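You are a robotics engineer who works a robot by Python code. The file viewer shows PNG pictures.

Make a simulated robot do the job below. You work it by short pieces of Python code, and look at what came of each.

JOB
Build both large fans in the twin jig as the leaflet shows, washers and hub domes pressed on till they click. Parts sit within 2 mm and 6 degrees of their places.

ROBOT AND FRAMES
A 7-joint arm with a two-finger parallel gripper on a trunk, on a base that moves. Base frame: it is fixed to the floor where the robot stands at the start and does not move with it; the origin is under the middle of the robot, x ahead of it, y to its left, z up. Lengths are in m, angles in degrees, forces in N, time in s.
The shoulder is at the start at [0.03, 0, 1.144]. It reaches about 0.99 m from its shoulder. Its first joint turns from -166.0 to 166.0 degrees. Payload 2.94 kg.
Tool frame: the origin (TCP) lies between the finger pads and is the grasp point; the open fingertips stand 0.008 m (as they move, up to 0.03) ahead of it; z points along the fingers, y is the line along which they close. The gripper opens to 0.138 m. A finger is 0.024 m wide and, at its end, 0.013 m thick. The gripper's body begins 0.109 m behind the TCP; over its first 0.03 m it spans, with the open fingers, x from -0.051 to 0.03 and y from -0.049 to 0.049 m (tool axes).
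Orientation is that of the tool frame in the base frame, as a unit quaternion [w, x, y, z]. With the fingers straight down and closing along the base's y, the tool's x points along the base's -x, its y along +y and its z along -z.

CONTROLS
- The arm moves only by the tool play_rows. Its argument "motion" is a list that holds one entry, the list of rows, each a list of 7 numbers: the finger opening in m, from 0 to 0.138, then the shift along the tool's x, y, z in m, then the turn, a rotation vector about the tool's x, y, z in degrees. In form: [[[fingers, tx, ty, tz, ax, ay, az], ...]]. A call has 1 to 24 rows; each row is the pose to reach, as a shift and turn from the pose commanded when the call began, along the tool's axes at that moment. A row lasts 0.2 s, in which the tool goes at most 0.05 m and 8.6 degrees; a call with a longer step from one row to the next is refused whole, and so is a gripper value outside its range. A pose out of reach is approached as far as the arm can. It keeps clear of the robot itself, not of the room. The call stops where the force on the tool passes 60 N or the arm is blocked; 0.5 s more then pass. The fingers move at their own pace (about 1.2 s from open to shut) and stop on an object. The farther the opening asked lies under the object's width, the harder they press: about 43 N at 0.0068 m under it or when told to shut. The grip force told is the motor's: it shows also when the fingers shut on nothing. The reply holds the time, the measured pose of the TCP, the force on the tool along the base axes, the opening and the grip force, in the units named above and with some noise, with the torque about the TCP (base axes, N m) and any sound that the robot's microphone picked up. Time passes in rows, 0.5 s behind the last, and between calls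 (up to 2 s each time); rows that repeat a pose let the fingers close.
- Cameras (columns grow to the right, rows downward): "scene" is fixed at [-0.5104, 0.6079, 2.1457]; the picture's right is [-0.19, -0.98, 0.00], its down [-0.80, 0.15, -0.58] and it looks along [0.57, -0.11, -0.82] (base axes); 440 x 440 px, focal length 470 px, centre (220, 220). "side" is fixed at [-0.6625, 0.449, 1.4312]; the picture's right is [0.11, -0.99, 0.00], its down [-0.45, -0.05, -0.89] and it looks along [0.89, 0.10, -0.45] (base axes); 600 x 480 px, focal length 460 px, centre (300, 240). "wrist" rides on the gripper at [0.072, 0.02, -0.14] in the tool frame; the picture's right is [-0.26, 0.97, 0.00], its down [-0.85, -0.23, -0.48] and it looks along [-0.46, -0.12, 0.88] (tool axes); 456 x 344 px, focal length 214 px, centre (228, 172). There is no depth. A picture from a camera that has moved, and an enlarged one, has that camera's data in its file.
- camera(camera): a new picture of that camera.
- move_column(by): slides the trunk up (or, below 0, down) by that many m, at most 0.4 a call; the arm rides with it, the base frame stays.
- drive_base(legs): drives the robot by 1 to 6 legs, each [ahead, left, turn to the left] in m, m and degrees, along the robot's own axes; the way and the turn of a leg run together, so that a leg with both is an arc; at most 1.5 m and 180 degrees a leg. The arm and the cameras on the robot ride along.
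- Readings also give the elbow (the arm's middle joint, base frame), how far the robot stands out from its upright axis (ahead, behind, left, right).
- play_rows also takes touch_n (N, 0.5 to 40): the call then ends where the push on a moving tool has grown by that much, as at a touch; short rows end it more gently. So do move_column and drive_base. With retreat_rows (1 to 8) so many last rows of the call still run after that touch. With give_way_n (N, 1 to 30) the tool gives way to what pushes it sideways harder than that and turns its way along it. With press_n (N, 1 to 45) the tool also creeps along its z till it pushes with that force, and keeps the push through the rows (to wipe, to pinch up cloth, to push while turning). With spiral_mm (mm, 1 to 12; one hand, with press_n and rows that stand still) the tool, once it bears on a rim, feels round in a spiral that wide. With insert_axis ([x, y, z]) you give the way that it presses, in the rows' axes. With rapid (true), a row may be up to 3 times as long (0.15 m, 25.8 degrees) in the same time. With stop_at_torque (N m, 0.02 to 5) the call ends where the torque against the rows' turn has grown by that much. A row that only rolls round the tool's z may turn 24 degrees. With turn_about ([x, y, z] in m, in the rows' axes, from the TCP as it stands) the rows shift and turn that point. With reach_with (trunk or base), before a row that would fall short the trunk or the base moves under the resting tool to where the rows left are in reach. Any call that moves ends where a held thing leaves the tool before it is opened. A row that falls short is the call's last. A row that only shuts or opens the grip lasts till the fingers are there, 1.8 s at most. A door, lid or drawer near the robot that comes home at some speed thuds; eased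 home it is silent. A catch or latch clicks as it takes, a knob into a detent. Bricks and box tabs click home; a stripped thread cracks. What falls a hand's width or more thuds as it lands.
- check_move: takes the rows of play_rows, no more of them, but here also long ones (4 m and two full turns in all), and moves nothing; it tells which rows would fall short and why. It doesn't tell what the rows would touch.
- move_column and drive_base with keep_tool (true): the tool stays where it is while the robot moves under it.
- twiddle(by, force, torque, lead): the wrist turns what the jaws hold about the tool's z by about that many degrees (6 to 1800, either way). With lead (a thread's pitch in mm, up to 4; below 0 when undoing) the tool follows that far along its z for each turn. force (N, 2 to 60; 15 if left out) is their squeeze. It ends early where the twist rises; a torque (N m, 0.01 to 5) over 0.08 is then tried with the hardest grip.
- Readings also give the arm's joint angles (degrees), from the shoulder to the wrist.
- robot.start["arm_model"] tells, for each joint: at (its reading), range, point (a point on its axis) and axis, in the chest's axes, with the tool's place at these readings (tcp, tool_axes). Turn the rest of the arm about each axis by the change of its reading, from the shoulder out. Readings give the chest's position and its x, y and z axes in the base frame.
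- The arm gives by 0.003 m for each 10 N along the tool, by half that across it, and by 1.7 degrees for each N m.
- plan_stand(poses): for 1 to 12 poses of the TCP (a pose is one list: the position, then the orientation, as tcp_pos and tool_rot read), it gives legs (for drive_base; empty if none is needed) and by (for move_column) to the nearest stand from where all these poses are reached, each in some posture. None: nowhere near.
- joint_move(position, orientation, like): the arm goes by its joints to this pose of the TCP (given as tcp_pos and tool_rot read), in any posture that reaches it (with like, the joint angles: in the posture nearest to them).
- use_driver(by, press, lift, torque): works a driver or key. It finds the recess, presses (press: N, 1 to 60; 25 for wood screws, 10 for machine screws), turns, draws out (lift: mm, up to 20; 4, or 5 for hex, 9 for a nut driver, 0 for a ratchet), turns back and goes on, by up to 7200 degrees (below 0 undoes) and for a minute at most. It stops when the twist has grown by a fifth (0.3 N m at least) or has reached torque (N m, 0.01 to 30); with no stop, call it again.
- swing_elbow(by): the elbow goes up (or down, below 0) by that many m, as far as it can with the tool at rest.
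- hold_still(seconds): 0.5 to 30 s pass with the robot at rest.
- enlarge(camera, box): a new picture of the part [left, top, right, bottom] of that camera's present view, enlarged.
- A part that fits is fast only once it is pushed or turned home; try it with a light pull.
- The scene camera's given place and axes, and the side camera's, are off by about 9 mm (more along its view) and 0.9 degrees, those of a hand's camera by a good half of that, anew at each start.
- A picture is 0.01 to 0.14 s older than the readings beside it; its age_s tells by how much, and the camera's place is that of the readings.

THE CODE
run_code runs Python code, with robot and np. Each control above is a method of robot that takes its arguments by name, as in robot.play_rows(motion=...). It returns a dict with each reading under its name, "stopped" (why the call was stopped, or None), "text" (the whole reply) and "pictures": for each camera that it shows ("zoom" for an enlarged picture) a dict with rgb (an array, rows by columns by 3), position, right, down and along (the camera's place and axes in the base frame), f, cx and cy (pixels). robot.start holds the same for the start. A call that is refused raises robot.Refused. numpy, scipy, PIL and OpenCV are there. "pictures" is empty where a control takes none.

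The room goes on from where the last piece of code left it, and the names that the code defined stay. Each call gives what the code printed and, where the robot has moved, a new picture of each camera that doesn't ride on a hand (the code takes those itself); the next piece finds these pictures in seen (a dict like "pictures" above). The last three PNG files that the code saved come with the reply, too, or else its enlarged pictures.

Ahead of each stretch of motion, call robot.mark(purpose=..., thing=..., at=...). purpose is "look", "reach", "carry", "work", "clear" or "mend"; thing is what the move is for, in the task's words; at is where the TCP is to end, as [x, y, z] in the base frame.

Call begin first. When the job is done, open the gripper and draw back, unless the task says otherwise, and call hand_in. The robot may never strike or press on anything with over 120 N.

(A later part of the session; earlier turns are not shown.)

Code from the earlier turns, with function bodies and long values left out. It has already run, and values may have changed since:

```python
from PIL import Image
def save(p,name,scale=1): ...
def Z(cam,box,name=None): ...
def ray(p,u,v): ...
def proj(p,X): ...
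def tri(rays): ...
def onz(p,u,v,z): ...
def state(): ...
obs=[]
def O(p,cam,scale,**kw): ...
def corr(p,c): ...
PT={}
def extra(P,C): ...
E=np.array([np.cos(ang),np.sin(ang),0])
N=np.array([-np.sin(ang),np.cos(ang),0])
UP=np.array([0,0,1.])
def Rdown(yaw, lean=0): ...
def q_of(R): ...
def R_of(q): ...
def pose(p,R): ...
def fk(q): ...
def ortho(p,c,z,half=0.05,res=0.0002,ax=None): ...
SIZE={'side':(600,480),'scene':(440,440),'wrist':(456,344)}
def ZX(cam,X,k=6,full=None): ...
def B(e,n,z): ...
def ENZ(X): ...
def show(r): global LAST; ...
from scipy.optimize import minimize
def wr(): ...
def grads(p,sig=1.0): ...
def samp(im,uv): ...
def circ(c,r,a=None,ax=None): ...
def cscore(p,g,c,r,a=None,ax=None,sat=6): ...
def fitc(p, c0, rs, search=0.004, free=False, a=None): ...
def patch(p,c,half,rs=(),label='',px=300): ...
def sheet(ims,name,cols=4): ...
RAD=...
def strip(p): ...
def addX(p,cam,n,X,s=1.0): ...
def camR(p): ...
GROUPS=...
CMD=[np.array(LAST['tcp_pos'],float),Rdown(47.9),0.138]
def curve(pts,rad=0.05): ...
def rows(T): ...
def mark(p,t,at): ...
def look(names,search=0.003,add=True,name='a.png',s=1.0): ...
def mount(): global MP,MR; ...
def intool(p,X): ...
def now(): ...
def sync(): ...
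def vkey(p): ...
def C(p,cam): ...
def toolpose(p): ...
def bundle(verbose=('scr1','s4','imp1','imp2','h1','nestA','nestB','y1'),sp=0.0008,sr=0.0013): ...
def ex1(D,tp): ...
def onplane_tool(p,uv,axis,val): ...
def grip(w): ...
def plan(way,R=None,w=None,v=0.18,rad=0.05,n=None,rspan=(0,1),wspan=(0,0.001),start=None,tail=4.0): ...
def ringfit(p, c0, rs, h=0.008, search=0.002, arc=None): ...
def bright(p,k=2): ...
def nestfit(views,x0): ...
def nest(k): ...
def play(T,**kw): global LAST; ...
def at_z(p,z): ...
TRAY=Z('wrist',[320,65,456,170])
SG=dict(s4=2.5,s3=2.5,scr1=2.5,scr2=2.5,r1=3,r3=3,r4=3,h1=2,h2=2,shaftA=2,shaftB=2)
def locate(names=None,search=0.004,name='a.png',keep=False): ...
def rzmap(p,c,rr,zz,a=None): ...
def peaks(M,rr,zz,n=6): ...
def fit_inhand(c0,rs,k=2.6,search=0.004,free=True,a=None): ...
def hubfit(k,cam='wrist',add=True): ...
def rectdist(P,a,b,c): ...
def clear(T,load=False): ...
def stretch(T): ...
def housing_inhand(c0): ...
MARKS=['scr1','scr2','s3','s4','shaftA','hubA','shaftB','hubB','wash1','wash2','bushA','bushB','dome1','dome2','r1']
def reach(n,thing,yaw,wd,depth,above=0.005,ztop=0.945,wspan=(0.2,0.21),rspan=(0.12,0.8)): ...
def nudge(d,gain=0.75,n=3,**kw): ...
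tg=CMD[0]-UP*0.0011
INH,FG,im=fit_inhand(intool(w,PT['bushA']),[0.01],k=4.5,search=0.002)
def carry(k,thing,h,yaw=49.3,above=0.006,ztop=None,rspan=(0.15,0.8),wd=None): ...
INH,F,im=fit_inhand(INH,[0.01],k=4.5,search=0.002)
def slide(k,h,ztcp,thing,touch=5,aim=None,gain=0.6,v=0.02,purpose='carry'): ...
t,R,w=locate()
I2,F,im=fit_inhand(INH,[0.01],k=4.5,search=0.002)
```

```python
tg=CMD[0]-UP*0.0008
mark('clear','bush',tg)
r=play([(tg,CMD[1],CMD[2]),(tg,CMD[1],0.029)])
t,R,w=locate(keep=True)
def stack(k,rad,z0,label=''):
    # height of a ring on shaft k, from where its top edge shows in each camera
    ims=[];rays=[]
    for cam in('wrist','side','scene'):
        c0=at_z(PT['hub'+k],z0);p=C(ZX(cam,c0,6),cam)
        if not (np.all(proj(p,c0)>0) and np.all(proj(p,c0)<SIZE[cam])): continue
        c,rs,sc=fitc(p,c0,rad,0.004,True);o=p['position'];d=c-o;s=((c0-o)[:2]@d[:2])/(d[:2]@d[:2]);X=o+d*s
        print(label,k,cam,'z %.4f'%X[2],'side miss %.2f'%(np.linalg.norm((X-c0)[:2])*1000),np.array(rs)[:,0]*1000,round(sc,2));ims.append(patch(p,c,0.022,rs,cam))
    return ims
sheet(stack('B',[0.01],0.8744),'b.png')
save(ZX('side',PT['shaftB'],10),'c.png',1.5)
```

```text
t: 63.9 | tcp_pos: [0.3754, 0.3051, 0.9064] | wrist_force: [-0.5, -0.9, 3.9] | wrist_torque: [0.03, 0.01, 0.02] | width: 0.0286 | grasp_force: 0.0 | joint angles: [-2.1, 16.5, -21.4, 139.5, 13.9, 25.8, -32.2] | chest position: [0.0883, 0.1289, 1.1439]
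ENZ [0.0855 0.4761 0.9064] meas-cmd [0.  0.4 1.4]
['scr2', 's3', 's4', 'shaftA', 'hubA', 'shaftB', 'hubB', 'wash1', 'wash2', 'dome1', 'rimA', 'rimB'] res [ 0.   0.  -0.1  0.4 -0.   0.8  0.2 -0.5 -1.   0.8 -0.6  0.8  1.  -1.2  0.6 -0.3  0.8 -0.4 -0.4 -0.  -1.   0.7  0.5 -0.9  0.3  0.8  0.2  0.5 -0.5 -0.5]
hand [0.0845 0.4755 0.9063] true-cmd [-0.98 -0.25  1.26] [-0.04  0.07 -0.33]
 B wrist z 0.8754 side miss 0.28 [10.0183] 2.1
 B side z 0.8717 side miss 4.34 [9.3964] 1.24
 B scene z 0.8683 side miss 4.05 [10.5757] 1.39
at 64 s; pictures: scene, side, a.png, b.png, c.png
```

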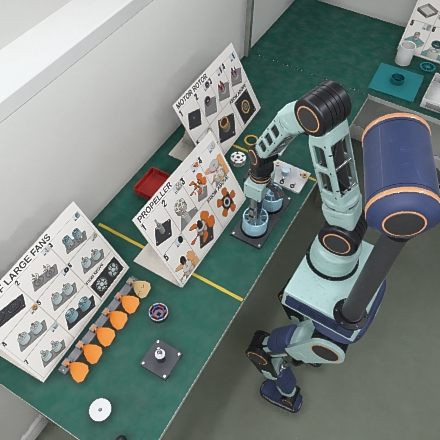

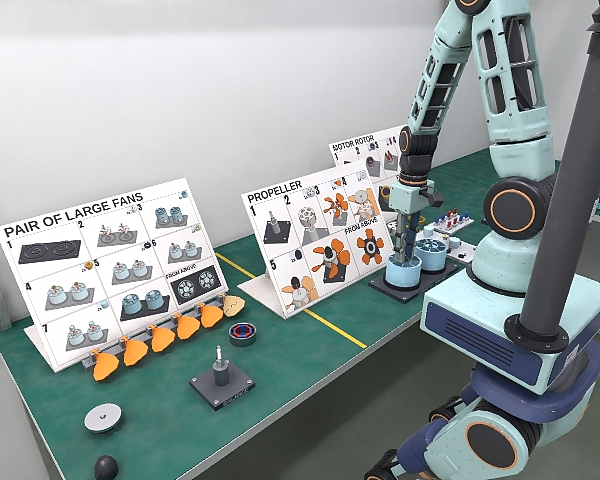

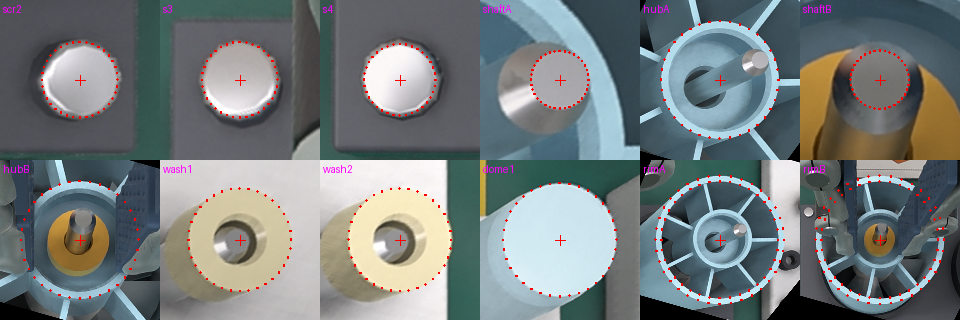

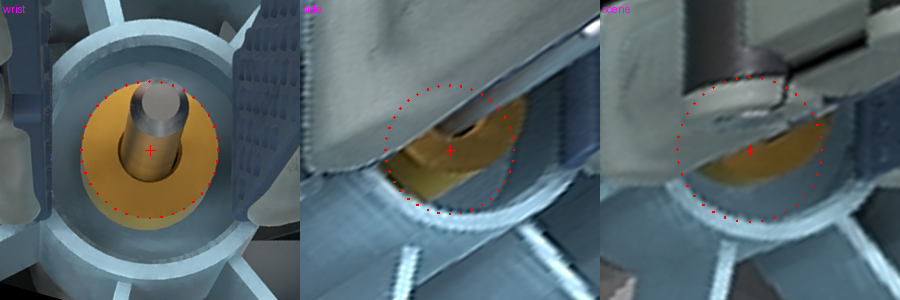

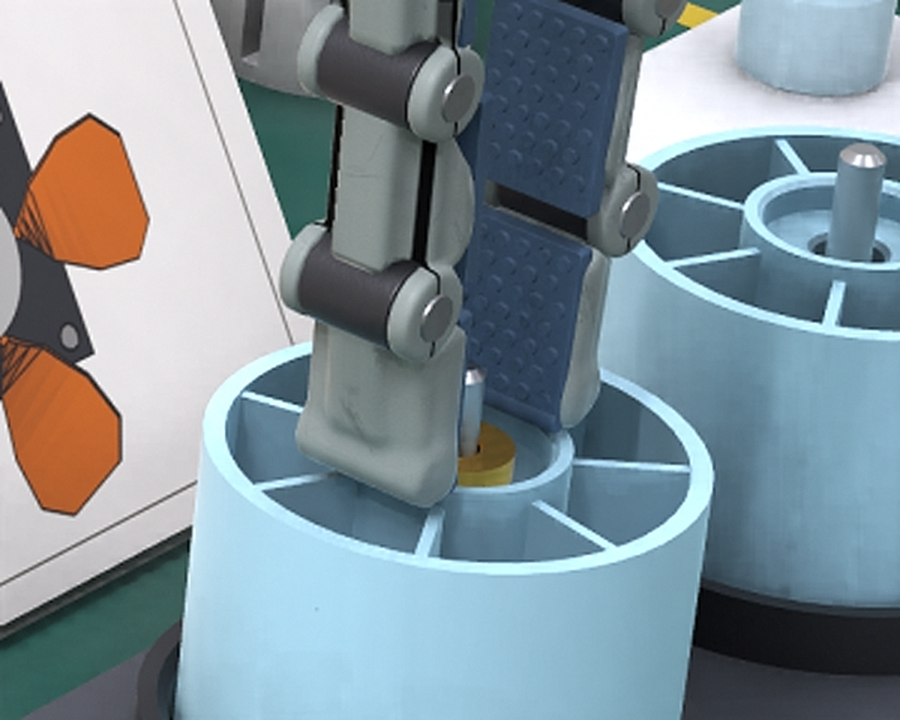

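```python
TIP=0.0306
t,R,w=reach('bushB','bush',49.3,0.029,0.0045,ztop=0.943)
sheet(stack('B',[0.01],0.8744),'b.png')
F=ZX('wrist',PT['bushB'],4.5);save(F,'c.png',1.5)
```

```text
t: 67.1 | tcp_pos: [0.5618, 0.0677, 0.8548] | wrist_force: [0.8, -0.8, -0.1] | wrist_torque: [0.0, -0.01, -0.02] | width: 0.0288 | grasp_force: 0.1 | joint angles: [39.8, 40.6, -22.9, 110.3, 26.6, 34.5, -81.2] | chest position: [0.0885, 0.1291, 1.1442]
ENZ [0.3817 0.4178 0.8548] meas-cmd [-0.4 -2.   2.1]
['scr1', 'scr2', 'wash2', 'bushB', 'dome1', 'r1'] res [-0.3 -0.1  0.9 -0.  -0.2 -0.2  0.4  0.1 -0.8  0.1  0.8 -0.1  0.4  0.4  0.7  1.3 -0.3  1.5]
hand [0.3819 0.4177 0.8524] true-cmd [-0.12 -2.07 -0.27] [-0.04  0.07 -0.37]
bushB in tool [-2.0901 -0.1435 30.8311]
 B side z 0.8741 side miss 0.56 [9.9799] 2.3
 B scene z 0.8739 side miss 0.61 [9.9724] 2.22
at 67 s; pictures: scene, side, a.png, b.png, c.png
```

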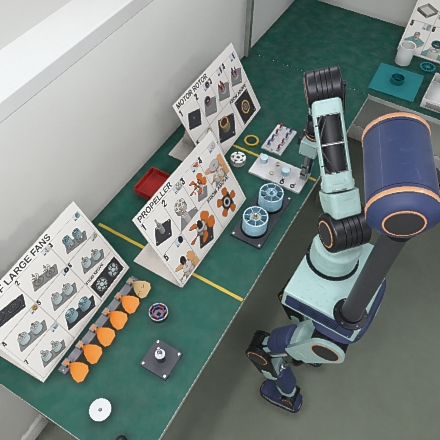

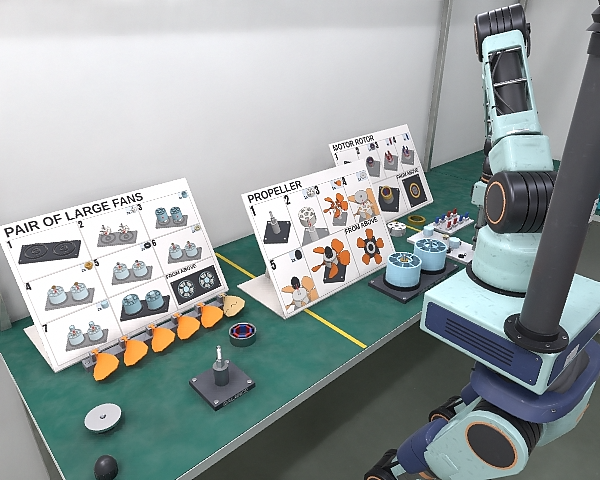

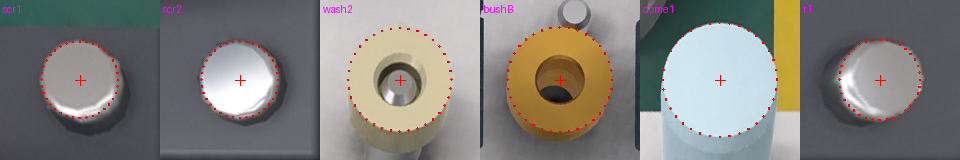

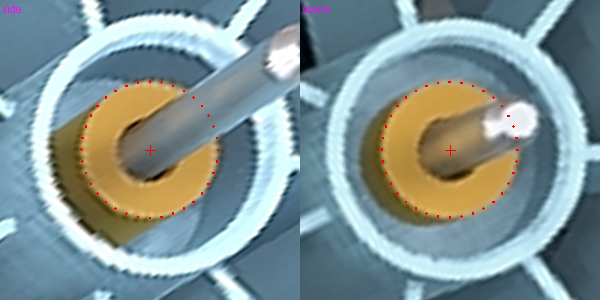

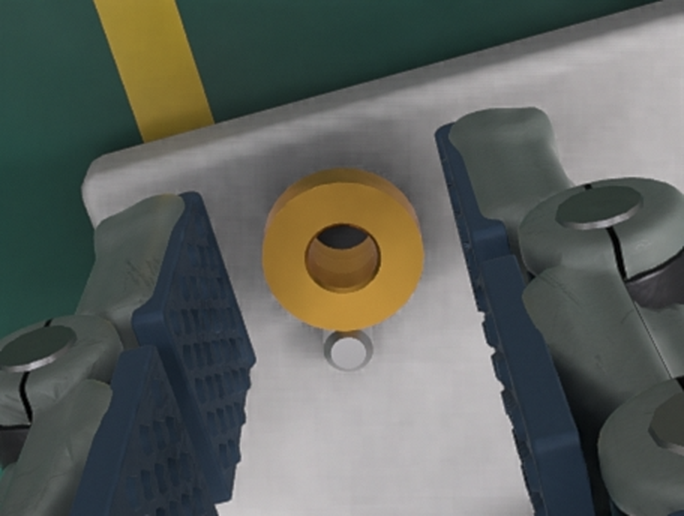

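```python
def take(n,thing,depth,wd,rad,gain=0.75):
    global INH,FG,t,R,w
    tg=PT[n]+UP*(TIP-depth);mark('reach',thing,tg)
    T=plan([CMD[0]+(tg-t)*[gain,gain,1]],n=3,tail=3);T+=[(T[-1][0],T[-1][1],wd)]
    r=play(T)
    if n in MARKS: MARKS.remove(n)
    t,R,w=locate();print('was',intool(w,PT[n])*1000)
    INH,FG,im=fit_inhand(intool(w,PT[n]),rad,k=4.5,search=0.0025);save(FG,'b.png',1.5)
take('bushB','bush',0.0048,0.0152,[0.01])
```

```text
t: 68.5 | tcp_pos: [0.5637, 0.0688, 0.8485] | wrist_force: [0.5, -0.5, -0.2] | wrist_torque: [-0.01, 0.02, -0.05] | width: 0.0195 | grasp_force: 21.4 | joint angles: [39.8, 41.3, -22.6, 110.0, 26.9, 34.1, -81.1] | chest position: [0.0885, 0.1291, 1.1442]
ENZ [0.3824 0.4199 0.8485] meas-cmd [ 0.3 -1.4  0.9]
['scr1', 'scr2', 'wash2', 'dome1', 'r1'] res [-0.3 -0.2  0.5 -0.2 -0.  -0.3 -0.6  0.4  1.1 -0.   0.3  0.4  0.3  0.1 -0.9  1.6]
hand [0.3818 0.4204 0.8474] true-cmd [-0.27 -0.9  -0.23] [-0.13  0.08 -0.38]
was [ 0.5926 -0.2251 25.8409]
in hand [ 0.6667 -0.0472 25.8413] [9.9615] 1.65
at 69 s; pictures: scene, side, a.png, b.png
```

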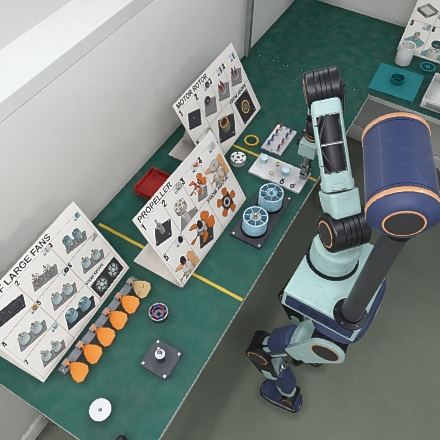

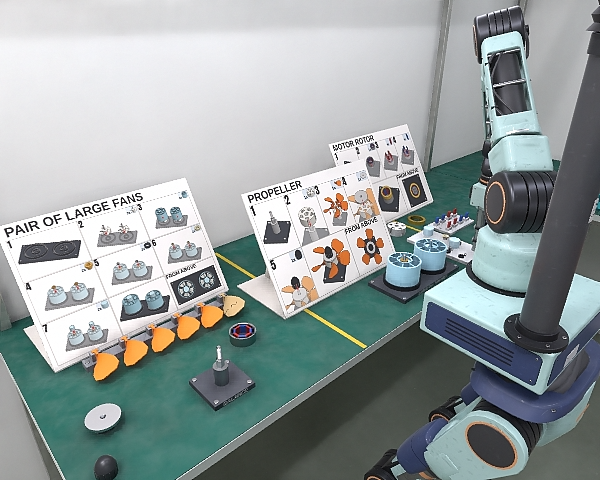

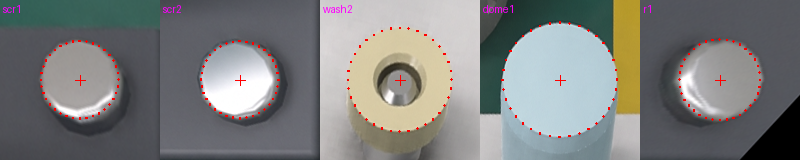

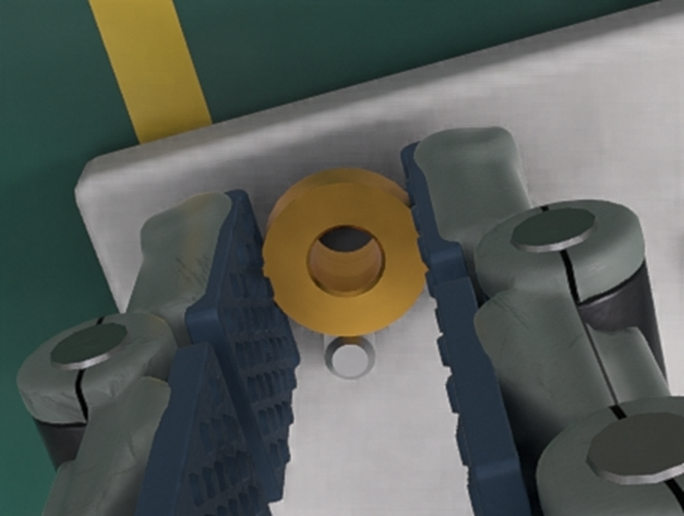

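```python
t,R,w=carry('A','bush',0.013)
I2,F,im=fit_inhand(INH,[0.01],k=4.5,search=0.002)
e=ENZ(t+R.apply(I2+[0,0,0.013])-PT['shaftA']);print('foot-shaft',e*1000)
if np.linalg.norm(I2-INH)<0.0004 and np.linalg.norm(e[:2])<0.0018:
    INH=I2;r=slide('A',0.013,0.9062,'bush')
    t,R,w=locate();I2,F,im=fit_inhand(INH,[0.01],k=4.5,search=0.002);print('top',ENZ(t+R.apply(I2)))
save(F,'b.png',1.5);save(ZX('side',PT['shaftA'],10),'c.png',1.2)
```

```text
t: 71.5 | tcp_pos: [0.4653, 0.2272, 0.935] | wrist_force: [-0.9, -0.6, -0.2] | wrist_torque: [-0.01, -0.03, 0.01] | width: 0.0195 | grasp_force: 20.5 | joint angles: [10.6, 19.4, -28.2, 128.6, 15.8, 35.4, -51.5] | chest position: [0.0885, 0.1291, 1.1439]
ENZ [0.2045 0.4757 0.935 ] meas-cmd [0.3 0.4 1.1]
['scr2', 's4', 'hubA', 'shaftB', 'hubB', 'wash1', 'wash2', 'dome1', 'dome2', 'rimA', 'rimB'] res [ 0.2  0.5 -1.1  1.3 -0.   0.3 -1.3  1.2  1.1 -1.  -0.  -0.2  0.1 -0.2 -0.9 -0.3  0.  -0.  -0.1  0.1  0.9 -0.8 -0.1 -0.7  0.5 -0.7 -0.3 -0.1]
hand [0.2042 0.4744 0.9338] true-cmd [ 0.04 -0.9  -0.16] [-0.1   0.11 -0.33]
in hand [ 0.6135  0.0085 25.8413] [9.9944] 1.85
foot-shaft [-0.0926 -0.9072  5.8377]
t: 73.8 | tcp_pos: [0.4657, 0.227, 0.9078] | wrist_force: [0.8, 1.0, 1.7] | wrist_torque: [-0.01, 0.0, 0.02] | width: 0.0195 | grasp_force: 21.0 | joint angles: [13.2, 23.3, -25.4, 129.3, 19.3, 31.0, -54.6] | chest position: [0.0885, 0.1292, 1.1439]
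ENZ [0.2049 0.4758 0.9078] meas-cmd [0.7 0.  1.6]
['scr2', 's4', 'shaftA', 'shaftB', 'hubB', 'wash1', 'wash2', 'dome1', 'dome2', 'rimA', 'rimB'] res [-0.1  0.7 -0.9  0.1  0.5  0.8 -1.7  0.9  1.3 -1.5  0.  -0.2  0.2 -0.2 -0.7 -0.3  0.   0.2  0.1  0.7  0.8 -1.1  0.   0.1 -0.6  0.9 -0.5 -0.9]
hand [0.2043 0.4749 0.9061] true-cmd [ 0.13 -0.9  -0.08] [ 0.01  0.06 -0.35]
in hand [ 0.6011  0.0184 25.8413] [10.016] 1.95
top [0.2043 0.4743 0.8803]
at 74 s; pictures: scene, side, a.png, b.png, c.png
```

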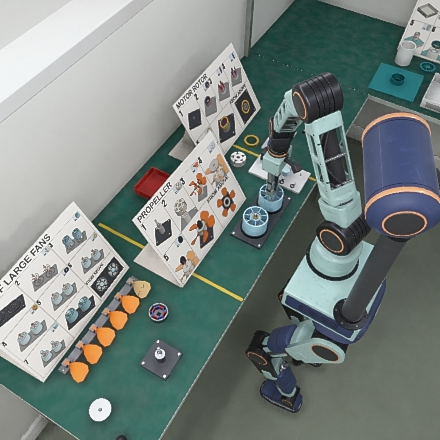

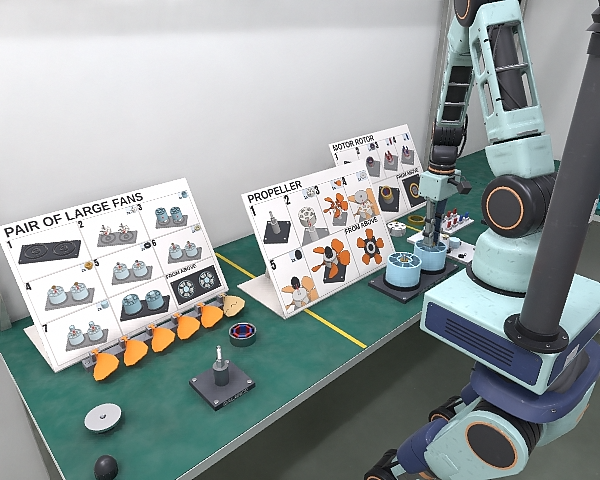

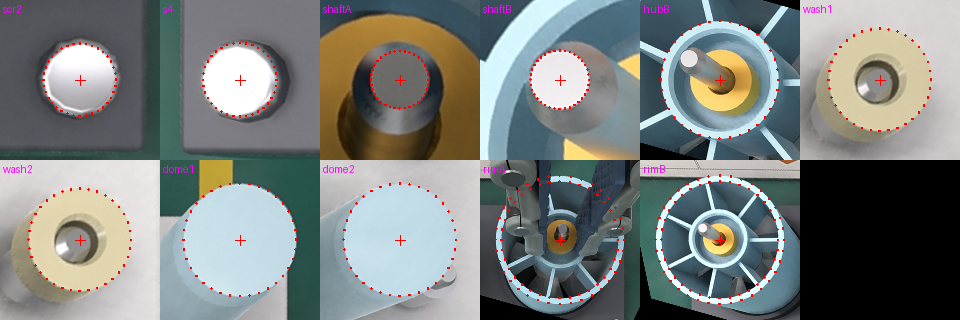

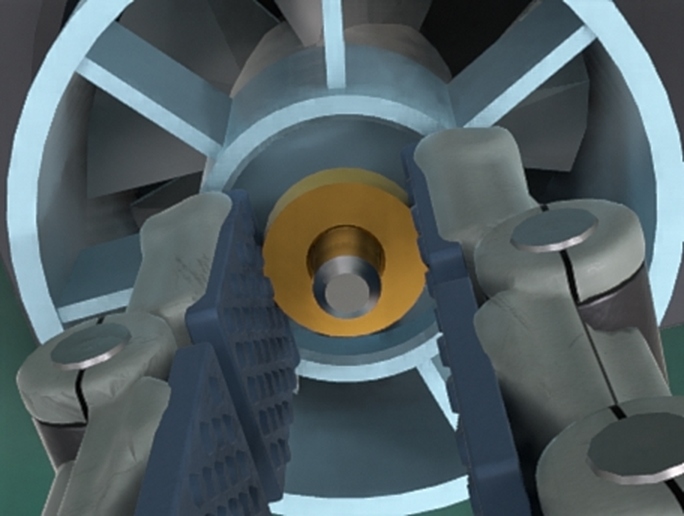

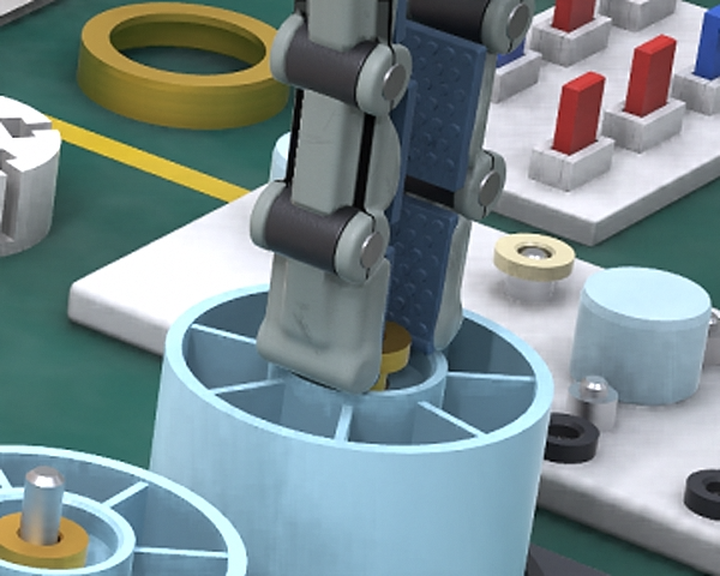

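```python
mark('clear','bush',CMD[0]);r=grip(0.027)
t,R,w=locate(keep=True)
ims=stack('A',[0.01],0.8744)[:1]+stack('B',[0.01],0.8744)[:1]
def spacerfit(p,c0):
    # top edges (outer, chamfer) all round; foot edge where seen
    dv=ENZ(p['position']-c0);a0=np.arctan2(dv[1],dv[0]);a=a0+np.linspace(-1.5,1.5,60);x=np.array([0,0,8.,5.,5.])
    q=dict(rgb=np.minimum(np.asarray(p['rgb']),140))
    for sig in(4,2,1):
        g=grads(q,sig)
        def f(x):
            c=c0+(x[0]*E+x[1]*N)/1000
            return -(cscore(p,g,c,x[2]/1000)+0.5*cscore(p,g,c-UP*x[4]/1000,x[2]/1000,a))
        x=minimize(f,x,method='Nelder-Mead',options=dict(initial_simplex=x+np.vstack([np.zeros(5),np.eye(5)*0.1*sig]),xatol=0.005,fatol=1e-4)).x
    print(x,f(x));return c0+(x[0]*E+x[1]*N)/1000,x[2]/1000
for n in('sp1','sp2'):
    for p0 in(ZX('wrist',PT[n],6),TRAY):
        p=C(p0,'wrist');c,rr=spacerfit(p,PT[n]);ims.append(patch(p,c,0.025,[rr],n));addX(p0,'wrist',n,c,1.0)
sheet(ims,'b.png',3)
```

```text
t: 74.4 | tcp_pos: [0.4654, 0.227, 0.908] | wrist_force: [0.1, -0.1, 1.3] | mean force: [-0.08, 0.2, 0.94] | wrist_torque: [-0.01, 0.0, -0.04] | width: 0.0264 | grasp_force: 0.0 | joint angles: [13.2, 23.2, -25.4, 129.3, 19.2, 31.1, -54.6] | chest position: [0.0884, 0.1291, 1.1439]
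ENZ [0.2047 0.4756 0.908 ] meas-cmd [ 0.5 -0.2  1.8]
['scr2', 's4', 'shaftA', 'hubA', 'shaftB', 'hubB', 'wash1', 'wash2', 'dome1', 'dome2', 'rimA', 'rimB'] res [-0.3  0.7 -1.   0.  -0.2 -0.3  1.2  0.8 -2.   0.9  1.  -1.6 -0.2 -0.1 -0.  -0.1 -0.9 -0.2 -0.1  0.3  0.7  0.3  0.6 -1.2 -0.3 -0.5 -0.7  1.2 -0.5 -0.9]
hand [0.204  0.4748 0.9063] true-cmd [-0.19 -1.07  0.13] [ 0.02  0.03 -0.35]
 A wrist z 0.8742 side miss 0.20 [9.9916] 2.04
 A side z 0.8710 side miss 0.90 [9.3995] 0.85
 A scene z 0.8738 side miss 6.50 [10.5268] 1.52
 B wrist z 0.8750 side miss 0.35 [10.0203] 2.3
 B side z 0.8740 side miss 0.53 [9.9517] 2.16
 B scene z 0.8737 side miss 0.64 [9.9168] 2.15
[-0.3082 -0.4606  8.4531  6.1319  4.9188] -3.819643641129897
[1.4796 0.6263 6.987  5.1151 5.8241] -2.0252720218868507
[-0.0045 -0.3435  8.443   5.2882  4.9174] -3.6068469133872103
[ 0.0446 -0.3013  8.4126  5.6553  4.856 ] -3.2714465045933947
at 74 s; pictures: scene, side, a.png, b.png
```

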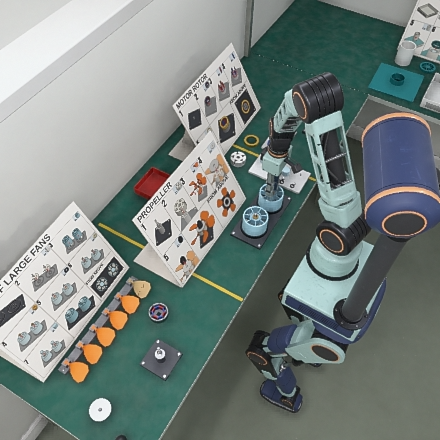

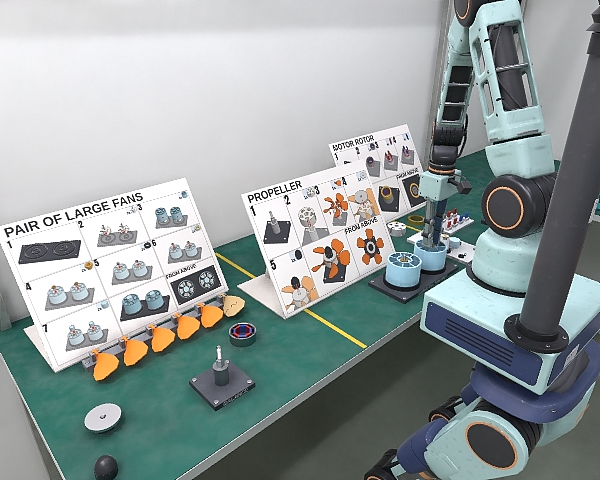

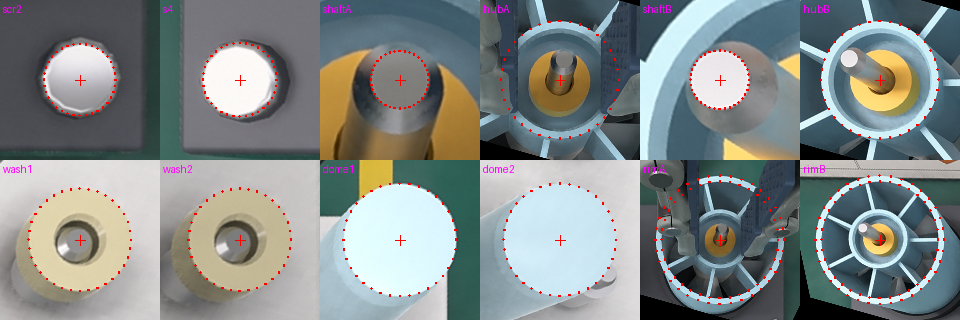

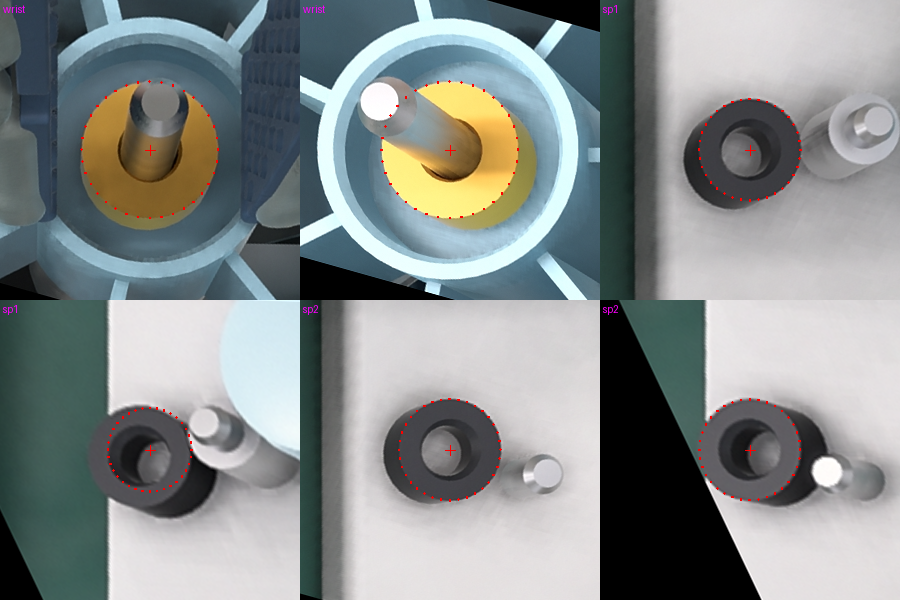

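```python
obs[:]=[o for o in obs if not(o['n']=='sp1' and vkey(o['p'])==vkey(TRAY))]
vs=[]
for o in obs:
    if o['cam']=='wrist' and vkey(o['p']) not in vs: vs.append(vkey(o['p']))
print(len(vs))
obs[:]=[o for o in obs if not(o['n'] in('shaftB','hubB','rimB') and vkey(o['p']) not in vs[-4:])]
for cam in('side','scene'):
    p0=ZX(cam,PT['rimB']);c,rs,sc=fitc(C(p0,cam),PT['rimB'],RAD['rimB'],0.002,True);addX(p0,cam,'rimB',c,0.5)
bundle(['shaftA','shaftB','hubA','hubB','rimA','rimB','sp1','sp2','peg1','wash1','wash2','dome1','dome2','bushA'])
def reach(n,thing,yaw,wd,depth,above=0.005,ztop=0.943,wspan=(0.2,0.21),rspan=(0.12,0.8),xo=0):
    tg=PT[n]+UP*(TIP-depth+above)-Rdown(yaw).apply([xo,0,0])
    T=plan([at_z(CMD[0],ztop),at_z(tg,ztop),tg],Rdown(yaw),w=wd,rad=[(0.015,0.04),(0.04,0.04)],v=0.2,wspan=wspan,rspan=rspan,tail=5)
    ck=robot.check_move(motion=rows(T))['text'];assert ck=='every row is in reach',ck
    mark('reach',thing,tg);r=play(T)
    t,R,w=locate(keep=True);print(n,'in tool',intool(w,PT[n])*1000)
    return t,R,w
t,R,w=reach('sp1','spacer',-32,0.0264,0.004,above=0.006,rspan=(0.06,0.85),xo=-0.002)
save(w,'b.png',2);F=ZX('wrist',PT['sp1'],4.5);save(F,'c.png',1.5)
```

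```text
21
wrist [-10.7976   1.9      3.8056  -1.9948   0.4378   8.9509] [1.02 0.89 0.88 0.26 0.41 1.04]
bushA [0.3283 0.5788 0.8218] [0.52 0.48 1.02]
dome1 [0.3775 0.5867 0.8324] [0.55 0.5  1.02]
dome2 [0.3623 0.4883 0.8324] [0.51 0.48 1.02]
hubA [0.2048 0.4749 0.8748] [0.48 0.42 1.03]
hubB [0.0858 0.4751 0.8749] [0.45 0.44 1.03]
peg1 [0.3336 0.4355 0.8154] [0.84 0.56 1.21]
rimA [0.2047 0.4749 0.8728] [0.47 0.43 1.  ]
rimB [0.0858 0.475  0.8729] [0.45 0.41 0.99]
shaftA [0.2047 0.4749 0.8891] [0.49 0.42 1.03]
shaftB [0.0854 0.4755 0.8891] [0.46 0.47 1.04]
sp1 [0.3168 0.4813 0.8138] [0.56 0.48 1.05]
sp2 [0.3189 0.4398 0.8138] [0.51 0.48 1.04]
wash1 [0.3337 0.5317 0.8209] [0.5  0.47 1.02]
wash2 [0.3858 0.5317 0.8209] [0.53 0.49 1.02]
view 15 true-cmd [ 1.86 -1.69 -1.72] [-0.18  0.11 -0.41] corr [-0.1  0.4 -0.4  0.6  0.4 -0.4]
view 16 true-cmd [-0.29 -0.56 -0.71] [-0.07  0.09 -0.33] corr [-0.1  0.1  0.6  0.1 -0.1  0.5]
view 17 true-cmd [-0.62 -0.03  1.24] [-0.05  0.06 -0.35] corr [ 0.5  0.6  0.3  0.2 -0.2 -0.3]
view 18 true-cmd [ 0.15 -2.15 -0.03] [-0.05  0.06 -0.35] corr [ 0.4  0.3  0.3  0.9 -0.2  1.2]
view 19 true-cmd [ 0.59 -0.69 -0.31] [-0.11  0.12 -0.34] corr [ 0.1 -0.6  0.8 -1.2 -0.   0.2]
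view 20 true-cmd [ 0.38 -0.87  0.01] [ 0.    0.05 -0.34] corr [ 0.  -0.3 -0.8  0.6 -0.1 -0.5]
bad []
t: 78.0 | tcp_pos: [0.5515, 0.1591, 0.8474] | wrist_force: [0.3, -0.3, -1.2] | wrist_torque: [0.0, 0.01, 0.0] | width: 0.0264 | grasp_force: 0.1 | joint angles: [17.7, 43.7, -35.9, 113.9, 42.9, 36.6, -2.4] | chest position: [0.0888, 0.1278, 1.1442]
ENZ [0.3142 0.4803 0.8474] meas-cmd [-0.6 -0.6  1. ]
['scr1', 'scr2', 'dome1', 'dome2'] res [-0.4  1.3 -0.9  0.1  0.1 -0.5  0.7 -0.1 -0.   0.1 -0.6  0.8  0.2  0.8]
hand [0.3137 0.4807 0.846 ] true-cmd [-1.12 -0.33 -0.47] [-0.06  0.27  0.01]
sp1 in tool [-3.3137  0.1637 32.1144]
at 78 s; pictures: scene, side, a.png, b.png, c.png
```

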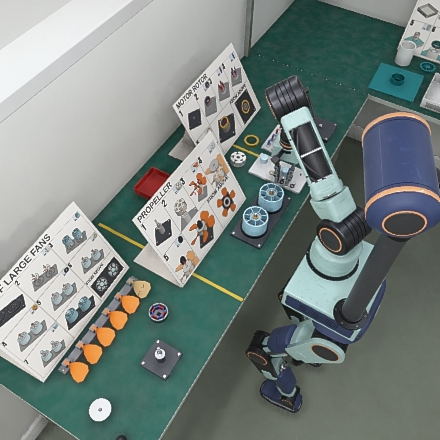

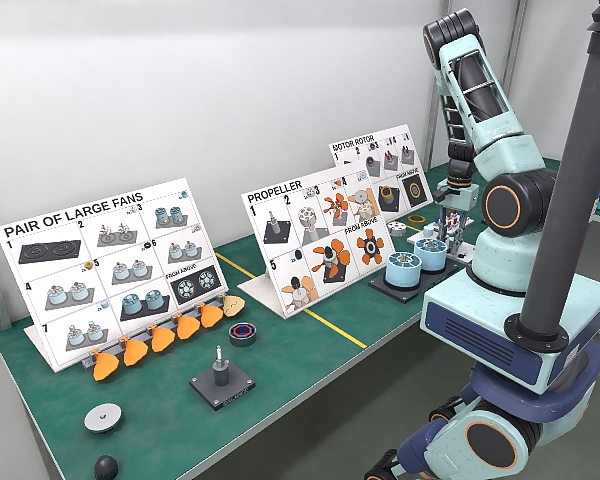

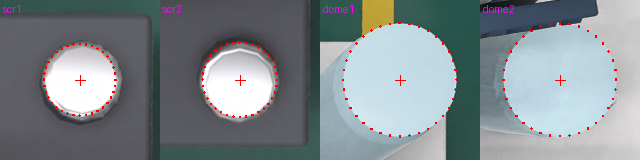

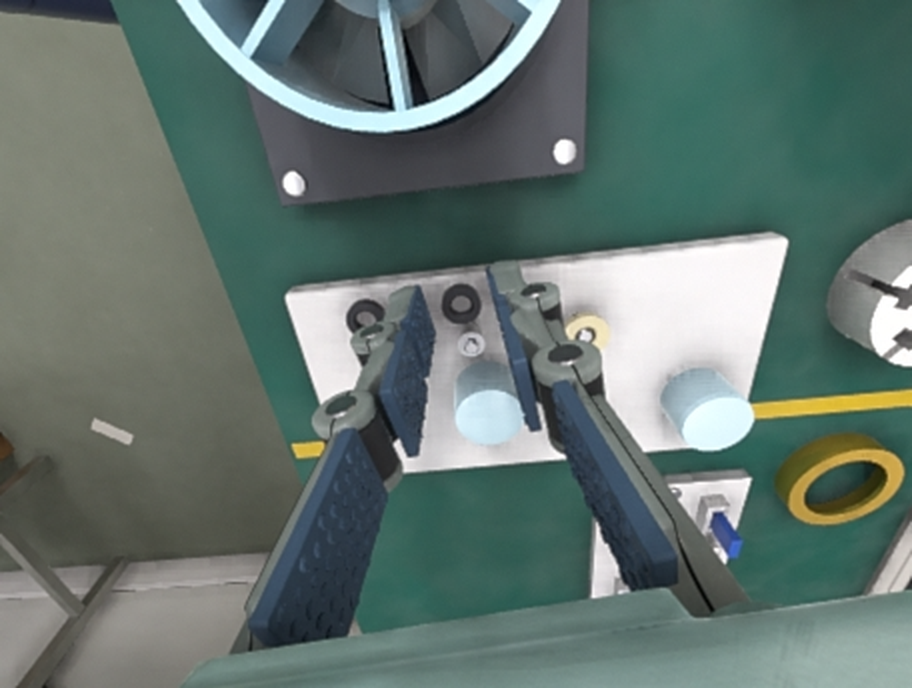

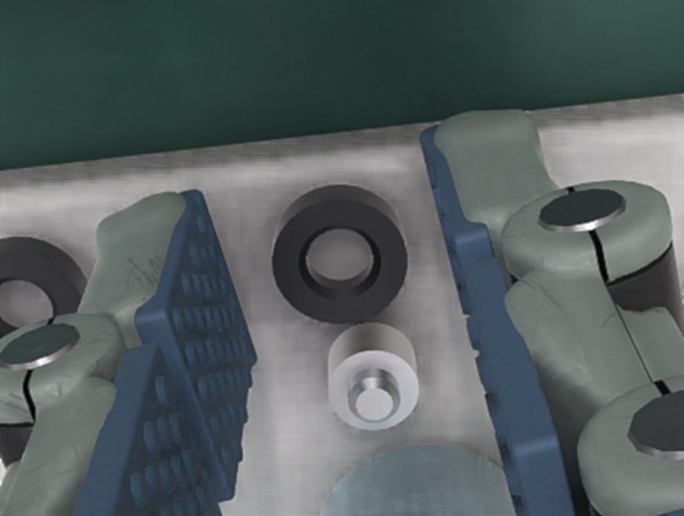

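```python
TIP=0.0314
def spacer_in_tool(c0):
    t,R,w=now();X=t+R.apply(c0);p0=ZX('wrist',X,4.5,w);c,rr=spacerfit(C(p0,'wrist'),X);print('spacer in tool',intool(p0,c)*1000);return intool(p0,c),p0
s,F=spacer_in_tool(intool(w,PT['sp1']))
d=R.apply(s-[-0.002,0,0.0270])
mark('reach','spacer',t+d);r=nudge(d,touch_n=4)
t,R,w=locate();s,F=spacer_in_tool(intool(w,PT['sp1']));save(F,'b.png',1.5)
save(ZX('side',PT['sp1'],12),'c.png',1.2)
```

```text
[ 0.0666 -0.2002  8.4259  5.233   5.0957] -3.187236651835603
spacer in tool [-3.3492 -0.0443 32.1143]
t: 78.9 | tcp_pos: [0.552, 0.1582, 0.8429] | wrist_force: [-0.1, 0.3, -1.3] | wrist_torque: [0.01, 0.0, 0.03] | width: 0.0264 | grasp_force: 0.1 | joint angles: [18.2, 44.2, -35.4, 113.7, 43.3, 36.3, -2.7] | chest position: [0.0888, 0.1278, 1.1442]
ENZ [0.3152 0.48   0.8429] meas-cmd [-0.6 -1.1  1.6]
['scr1', 'scr2', 'dome1', 'dome2'] res [-0.   1.4 -0.7 -0.3 -0.  -0.2  0.4 -0.5  0.3 -0.1 -0.2 -0.1 -1.3  1.2]
hand [0.3154 0.4804 0.8421] true-cmd [-0.38 -0.75  0.83] [-0.09  0.15  0.03]
[ 0.0964 -0.2657  8.4784  4.9268  5.0222] -3.1872016002744448
spacer in tool [-1.6357  0.4735 28.3081]
at 79 s; pictures: scene, side, a.png, b.png, c.png
```

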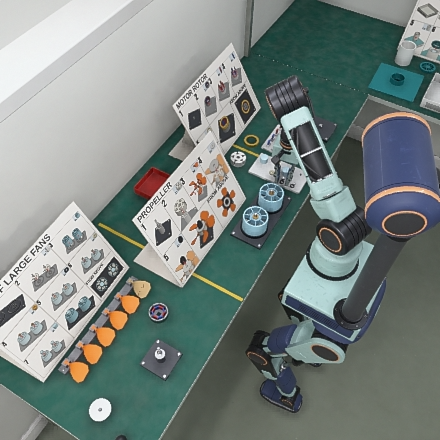

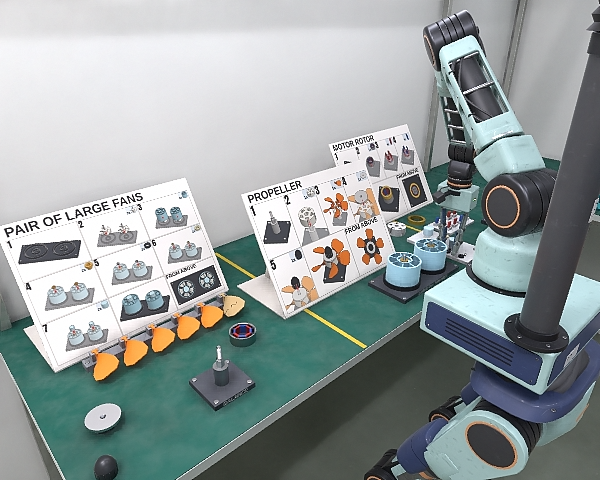

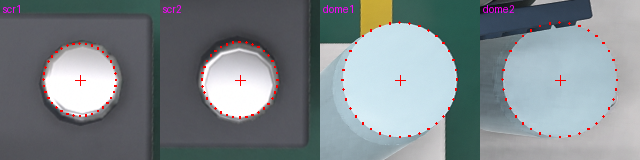

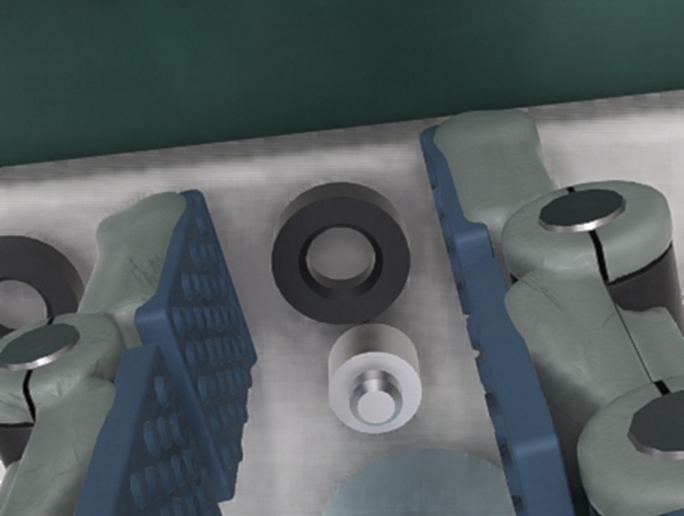

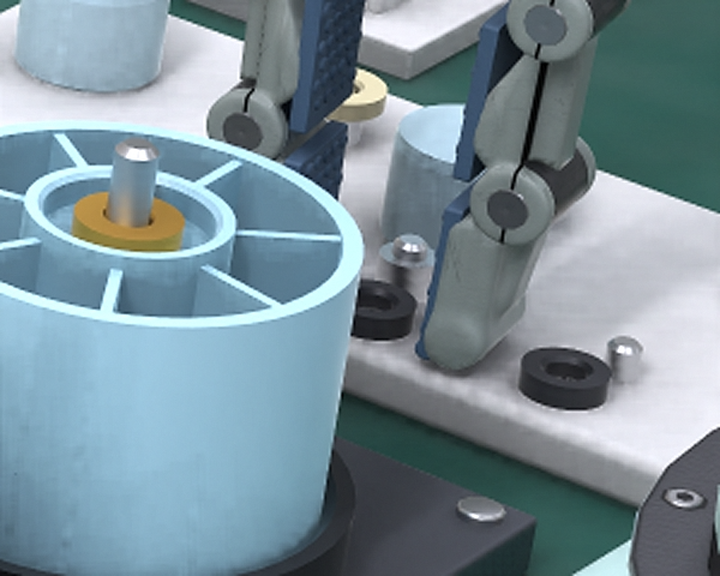

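```python
tg=CMD[0]+R.apply([0,0.0003,0.0012])
r=play([(tg,CMD[1],CMD[2]),(tg,CMD[1],CMD[2]),(tg,CMD[1],0.0122)])
t,R,w=locate();INH,FG=spacer_in_tool(intool(w,PT['sp1']));save(FG,'b.png',1.5)
save(ZX('side',PT['sp1'],12),'c.png',1.2)
```

```text
t: 80.3 | tcp_pos: [0.5525, 0.1582, 0.8413] | wrist_force: [-1.1, -0.8, 0.7] | mean force: [0.08, 0.07, 0.32] | wrist_torque: [0.03, 0.02, 0.01] | width: 0.0167 | grasp_force: 25.0 | joint angles: [18.3, 44.4, -35.3, 113.6, 43.4, 36.2, -2.8] | chest position: [0.0888, 0.1278, 1.1442]
ENZ [0.3156 0.4803 0.8413] meas-cmd [-0.1 -1.1  1.2]
['scr1', 'scr2', 'wash1', 'dome1', 'dome2'] res [-0.4  1.4 -1.1 -0.3  0.  -0.3 -0.1 -0.2  0.6 -0.2  0.3 -0.3 -0.4 -1.  -1.2  0.8]
hand [0.3155 0.4805 0.8408] true-cmd [-0.23 -0.94  0.69] [-0.05  0.29  0.04]
[ 0.1779 -0.5958  8.4342  5.2725  5.1612] -2.2591720845354994
spacer in tool [-1.6021  0.0162 26.9571]
at 80 s; pictures: scene, side, a.png, b.png, c.png
```

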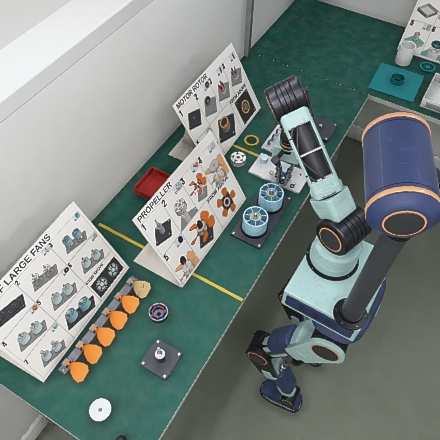

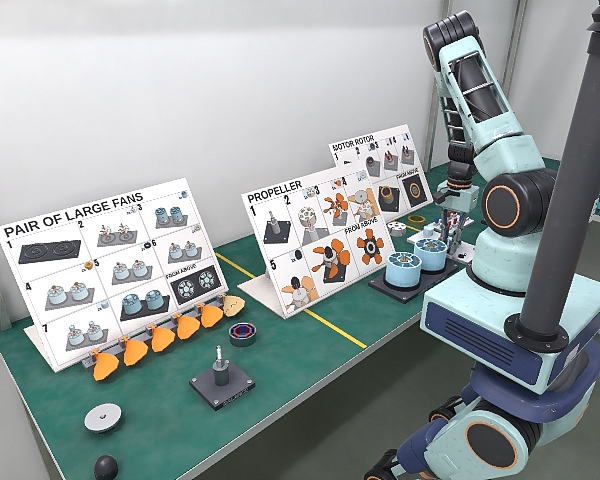

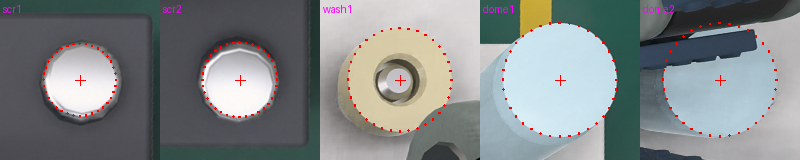

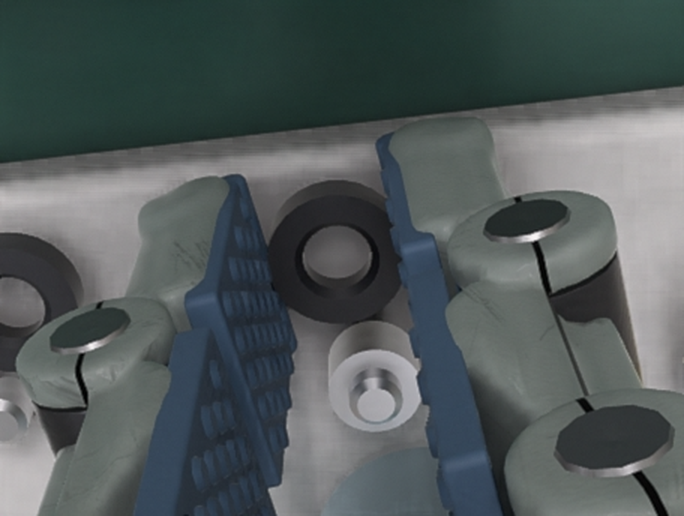

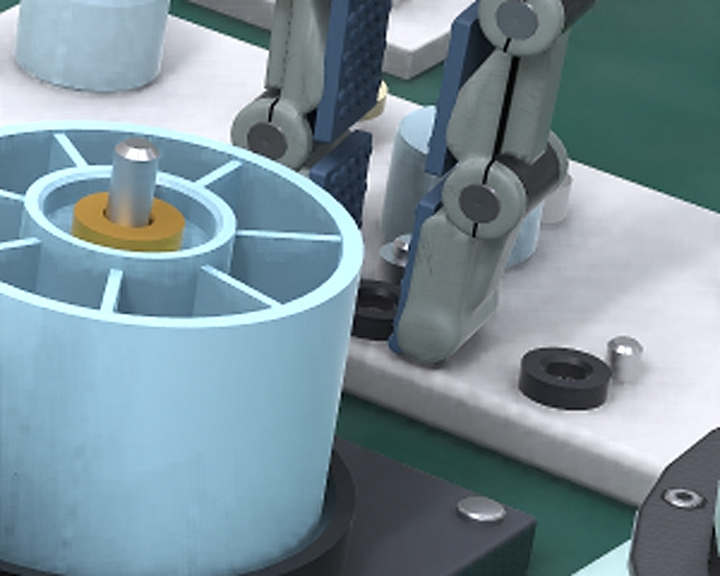

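```python
t,R,w=carry('B','spacer',0.005,yaw=-32)
I2,F=spacer_in_tool(INH)
e=ENZ(t+R.apply(INH+[0,0,0.005])-PT['shaftB']);print('foot-shaft',e*1000)
S1=ZX('side',PT['shaftB'],12)
if np.linalg.norm(I2-INH)<0.0005 and np.linalg.norm(e[:2])<0.0018:
    r=slide('B',0.005,0.9065,'spacer')
    t,R,w=locate();I2,F=spacer_in_tool(INH);print('top',ENZ(t+R.apply(I2)))
save(F,'b.png',1.5);Image.fromarray(np.hstack([S1['rgb'],ZX('side',PT['shaftB'],12)['rgb']]).astype(np.uint8)).save('c.png')
```

```text
t: 83.5 | tcp_pos: [0.3745, 0.3047, 0.9267] | wrist_force: [-0.1, 0.2, 0.1] | wrist_torque: [-0.04, -0.01, -0.02] | width: 0.0167 | grasp_force: 25.2 | joint angles: [-29.5, 18.2, -51.1, 139.5, 27.3, 31.8, 35.9] | chest position: [0.0888, 0.1279, 1.1443]
ENZ [0.0851 0.4752 0.9267] meas-cmd [ 1.3 -0.  -0.3]
['s3', 's4', 'hubA', 'wash1', 'wash2', 'dome2', 'rimA', 'rimB'] res [ 0.2  0.2 -1.   0.2  0.7 -0.4 -0.5  0.3 -0.5  0.1 -0.3  0.4  0.7 -0.3 -0.3  0.1 -0.3 -0.2  0.   0.4  0.2  0.1]
hand [0.0838 0.4747 0.9258] true-cmd [-0.02 -0.56 -1.26] [ 0.1  -0.05 -0.04]
[-0.0359 -0.0763  8.3885  5.5175  4.8961] -2.4015494141214715
spacer in tool [-1.5551 -0.0538 26.957 ]
foot-shaft [ 0.009  -0.4989  4.7461]
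t: 85.0 | tcp_pos: [0.3734, 0.305, 0.9196] | wrist_force: [-0.3, 0.4, 1.2] | wrist_torque: [-0.01, 0.01, 0.01] | width: 0.0167 | grasp_force: 24.7 | joint angles: [-27.6, 19.5, -49.2, 139.4, 29.4, 30.8, 34.1] | chest position: [0.0888, 0.1278, 1.1443] | stopped in row 5: the force on the tool changed by as much as was asked; the commanded pose now lies on the row's line, as far along as the tool got
ENZ [0.0841 0.4747 0.9196] meas-cmd [ 0.1 -0.7  0. ]
['s3', 's4', 'shaftA', 'hubA', 'shaftB', 'wash1', 'wash2', 'dome2', 'rimA', 'rimB'] res [-0.   0.4 -0.7  0.1 -0.1  0.5  0.6 -0.7 -0.7  0.5  0.   0.3  0.   0.   0.1 -0.   0.9 -0.7 -1.   0.   0.4  0.4 -1.  -0.4 -1.4  1.1]
hand [0.0841 0.4761 0.9185] true-cmd [ 0.19  0.64 -1.12] [-0.06 -0.08 -0.06]
[ 0.0297 -0.0033  8.4682  5.7119  4.8559] -2.607644682734325
spacer in tool [-1.631   0.0084 26.9572]
top [0.0858 0.4763 0.8915]
at 85 s; pictures: scene, side, a.png, b.png, c.png
```

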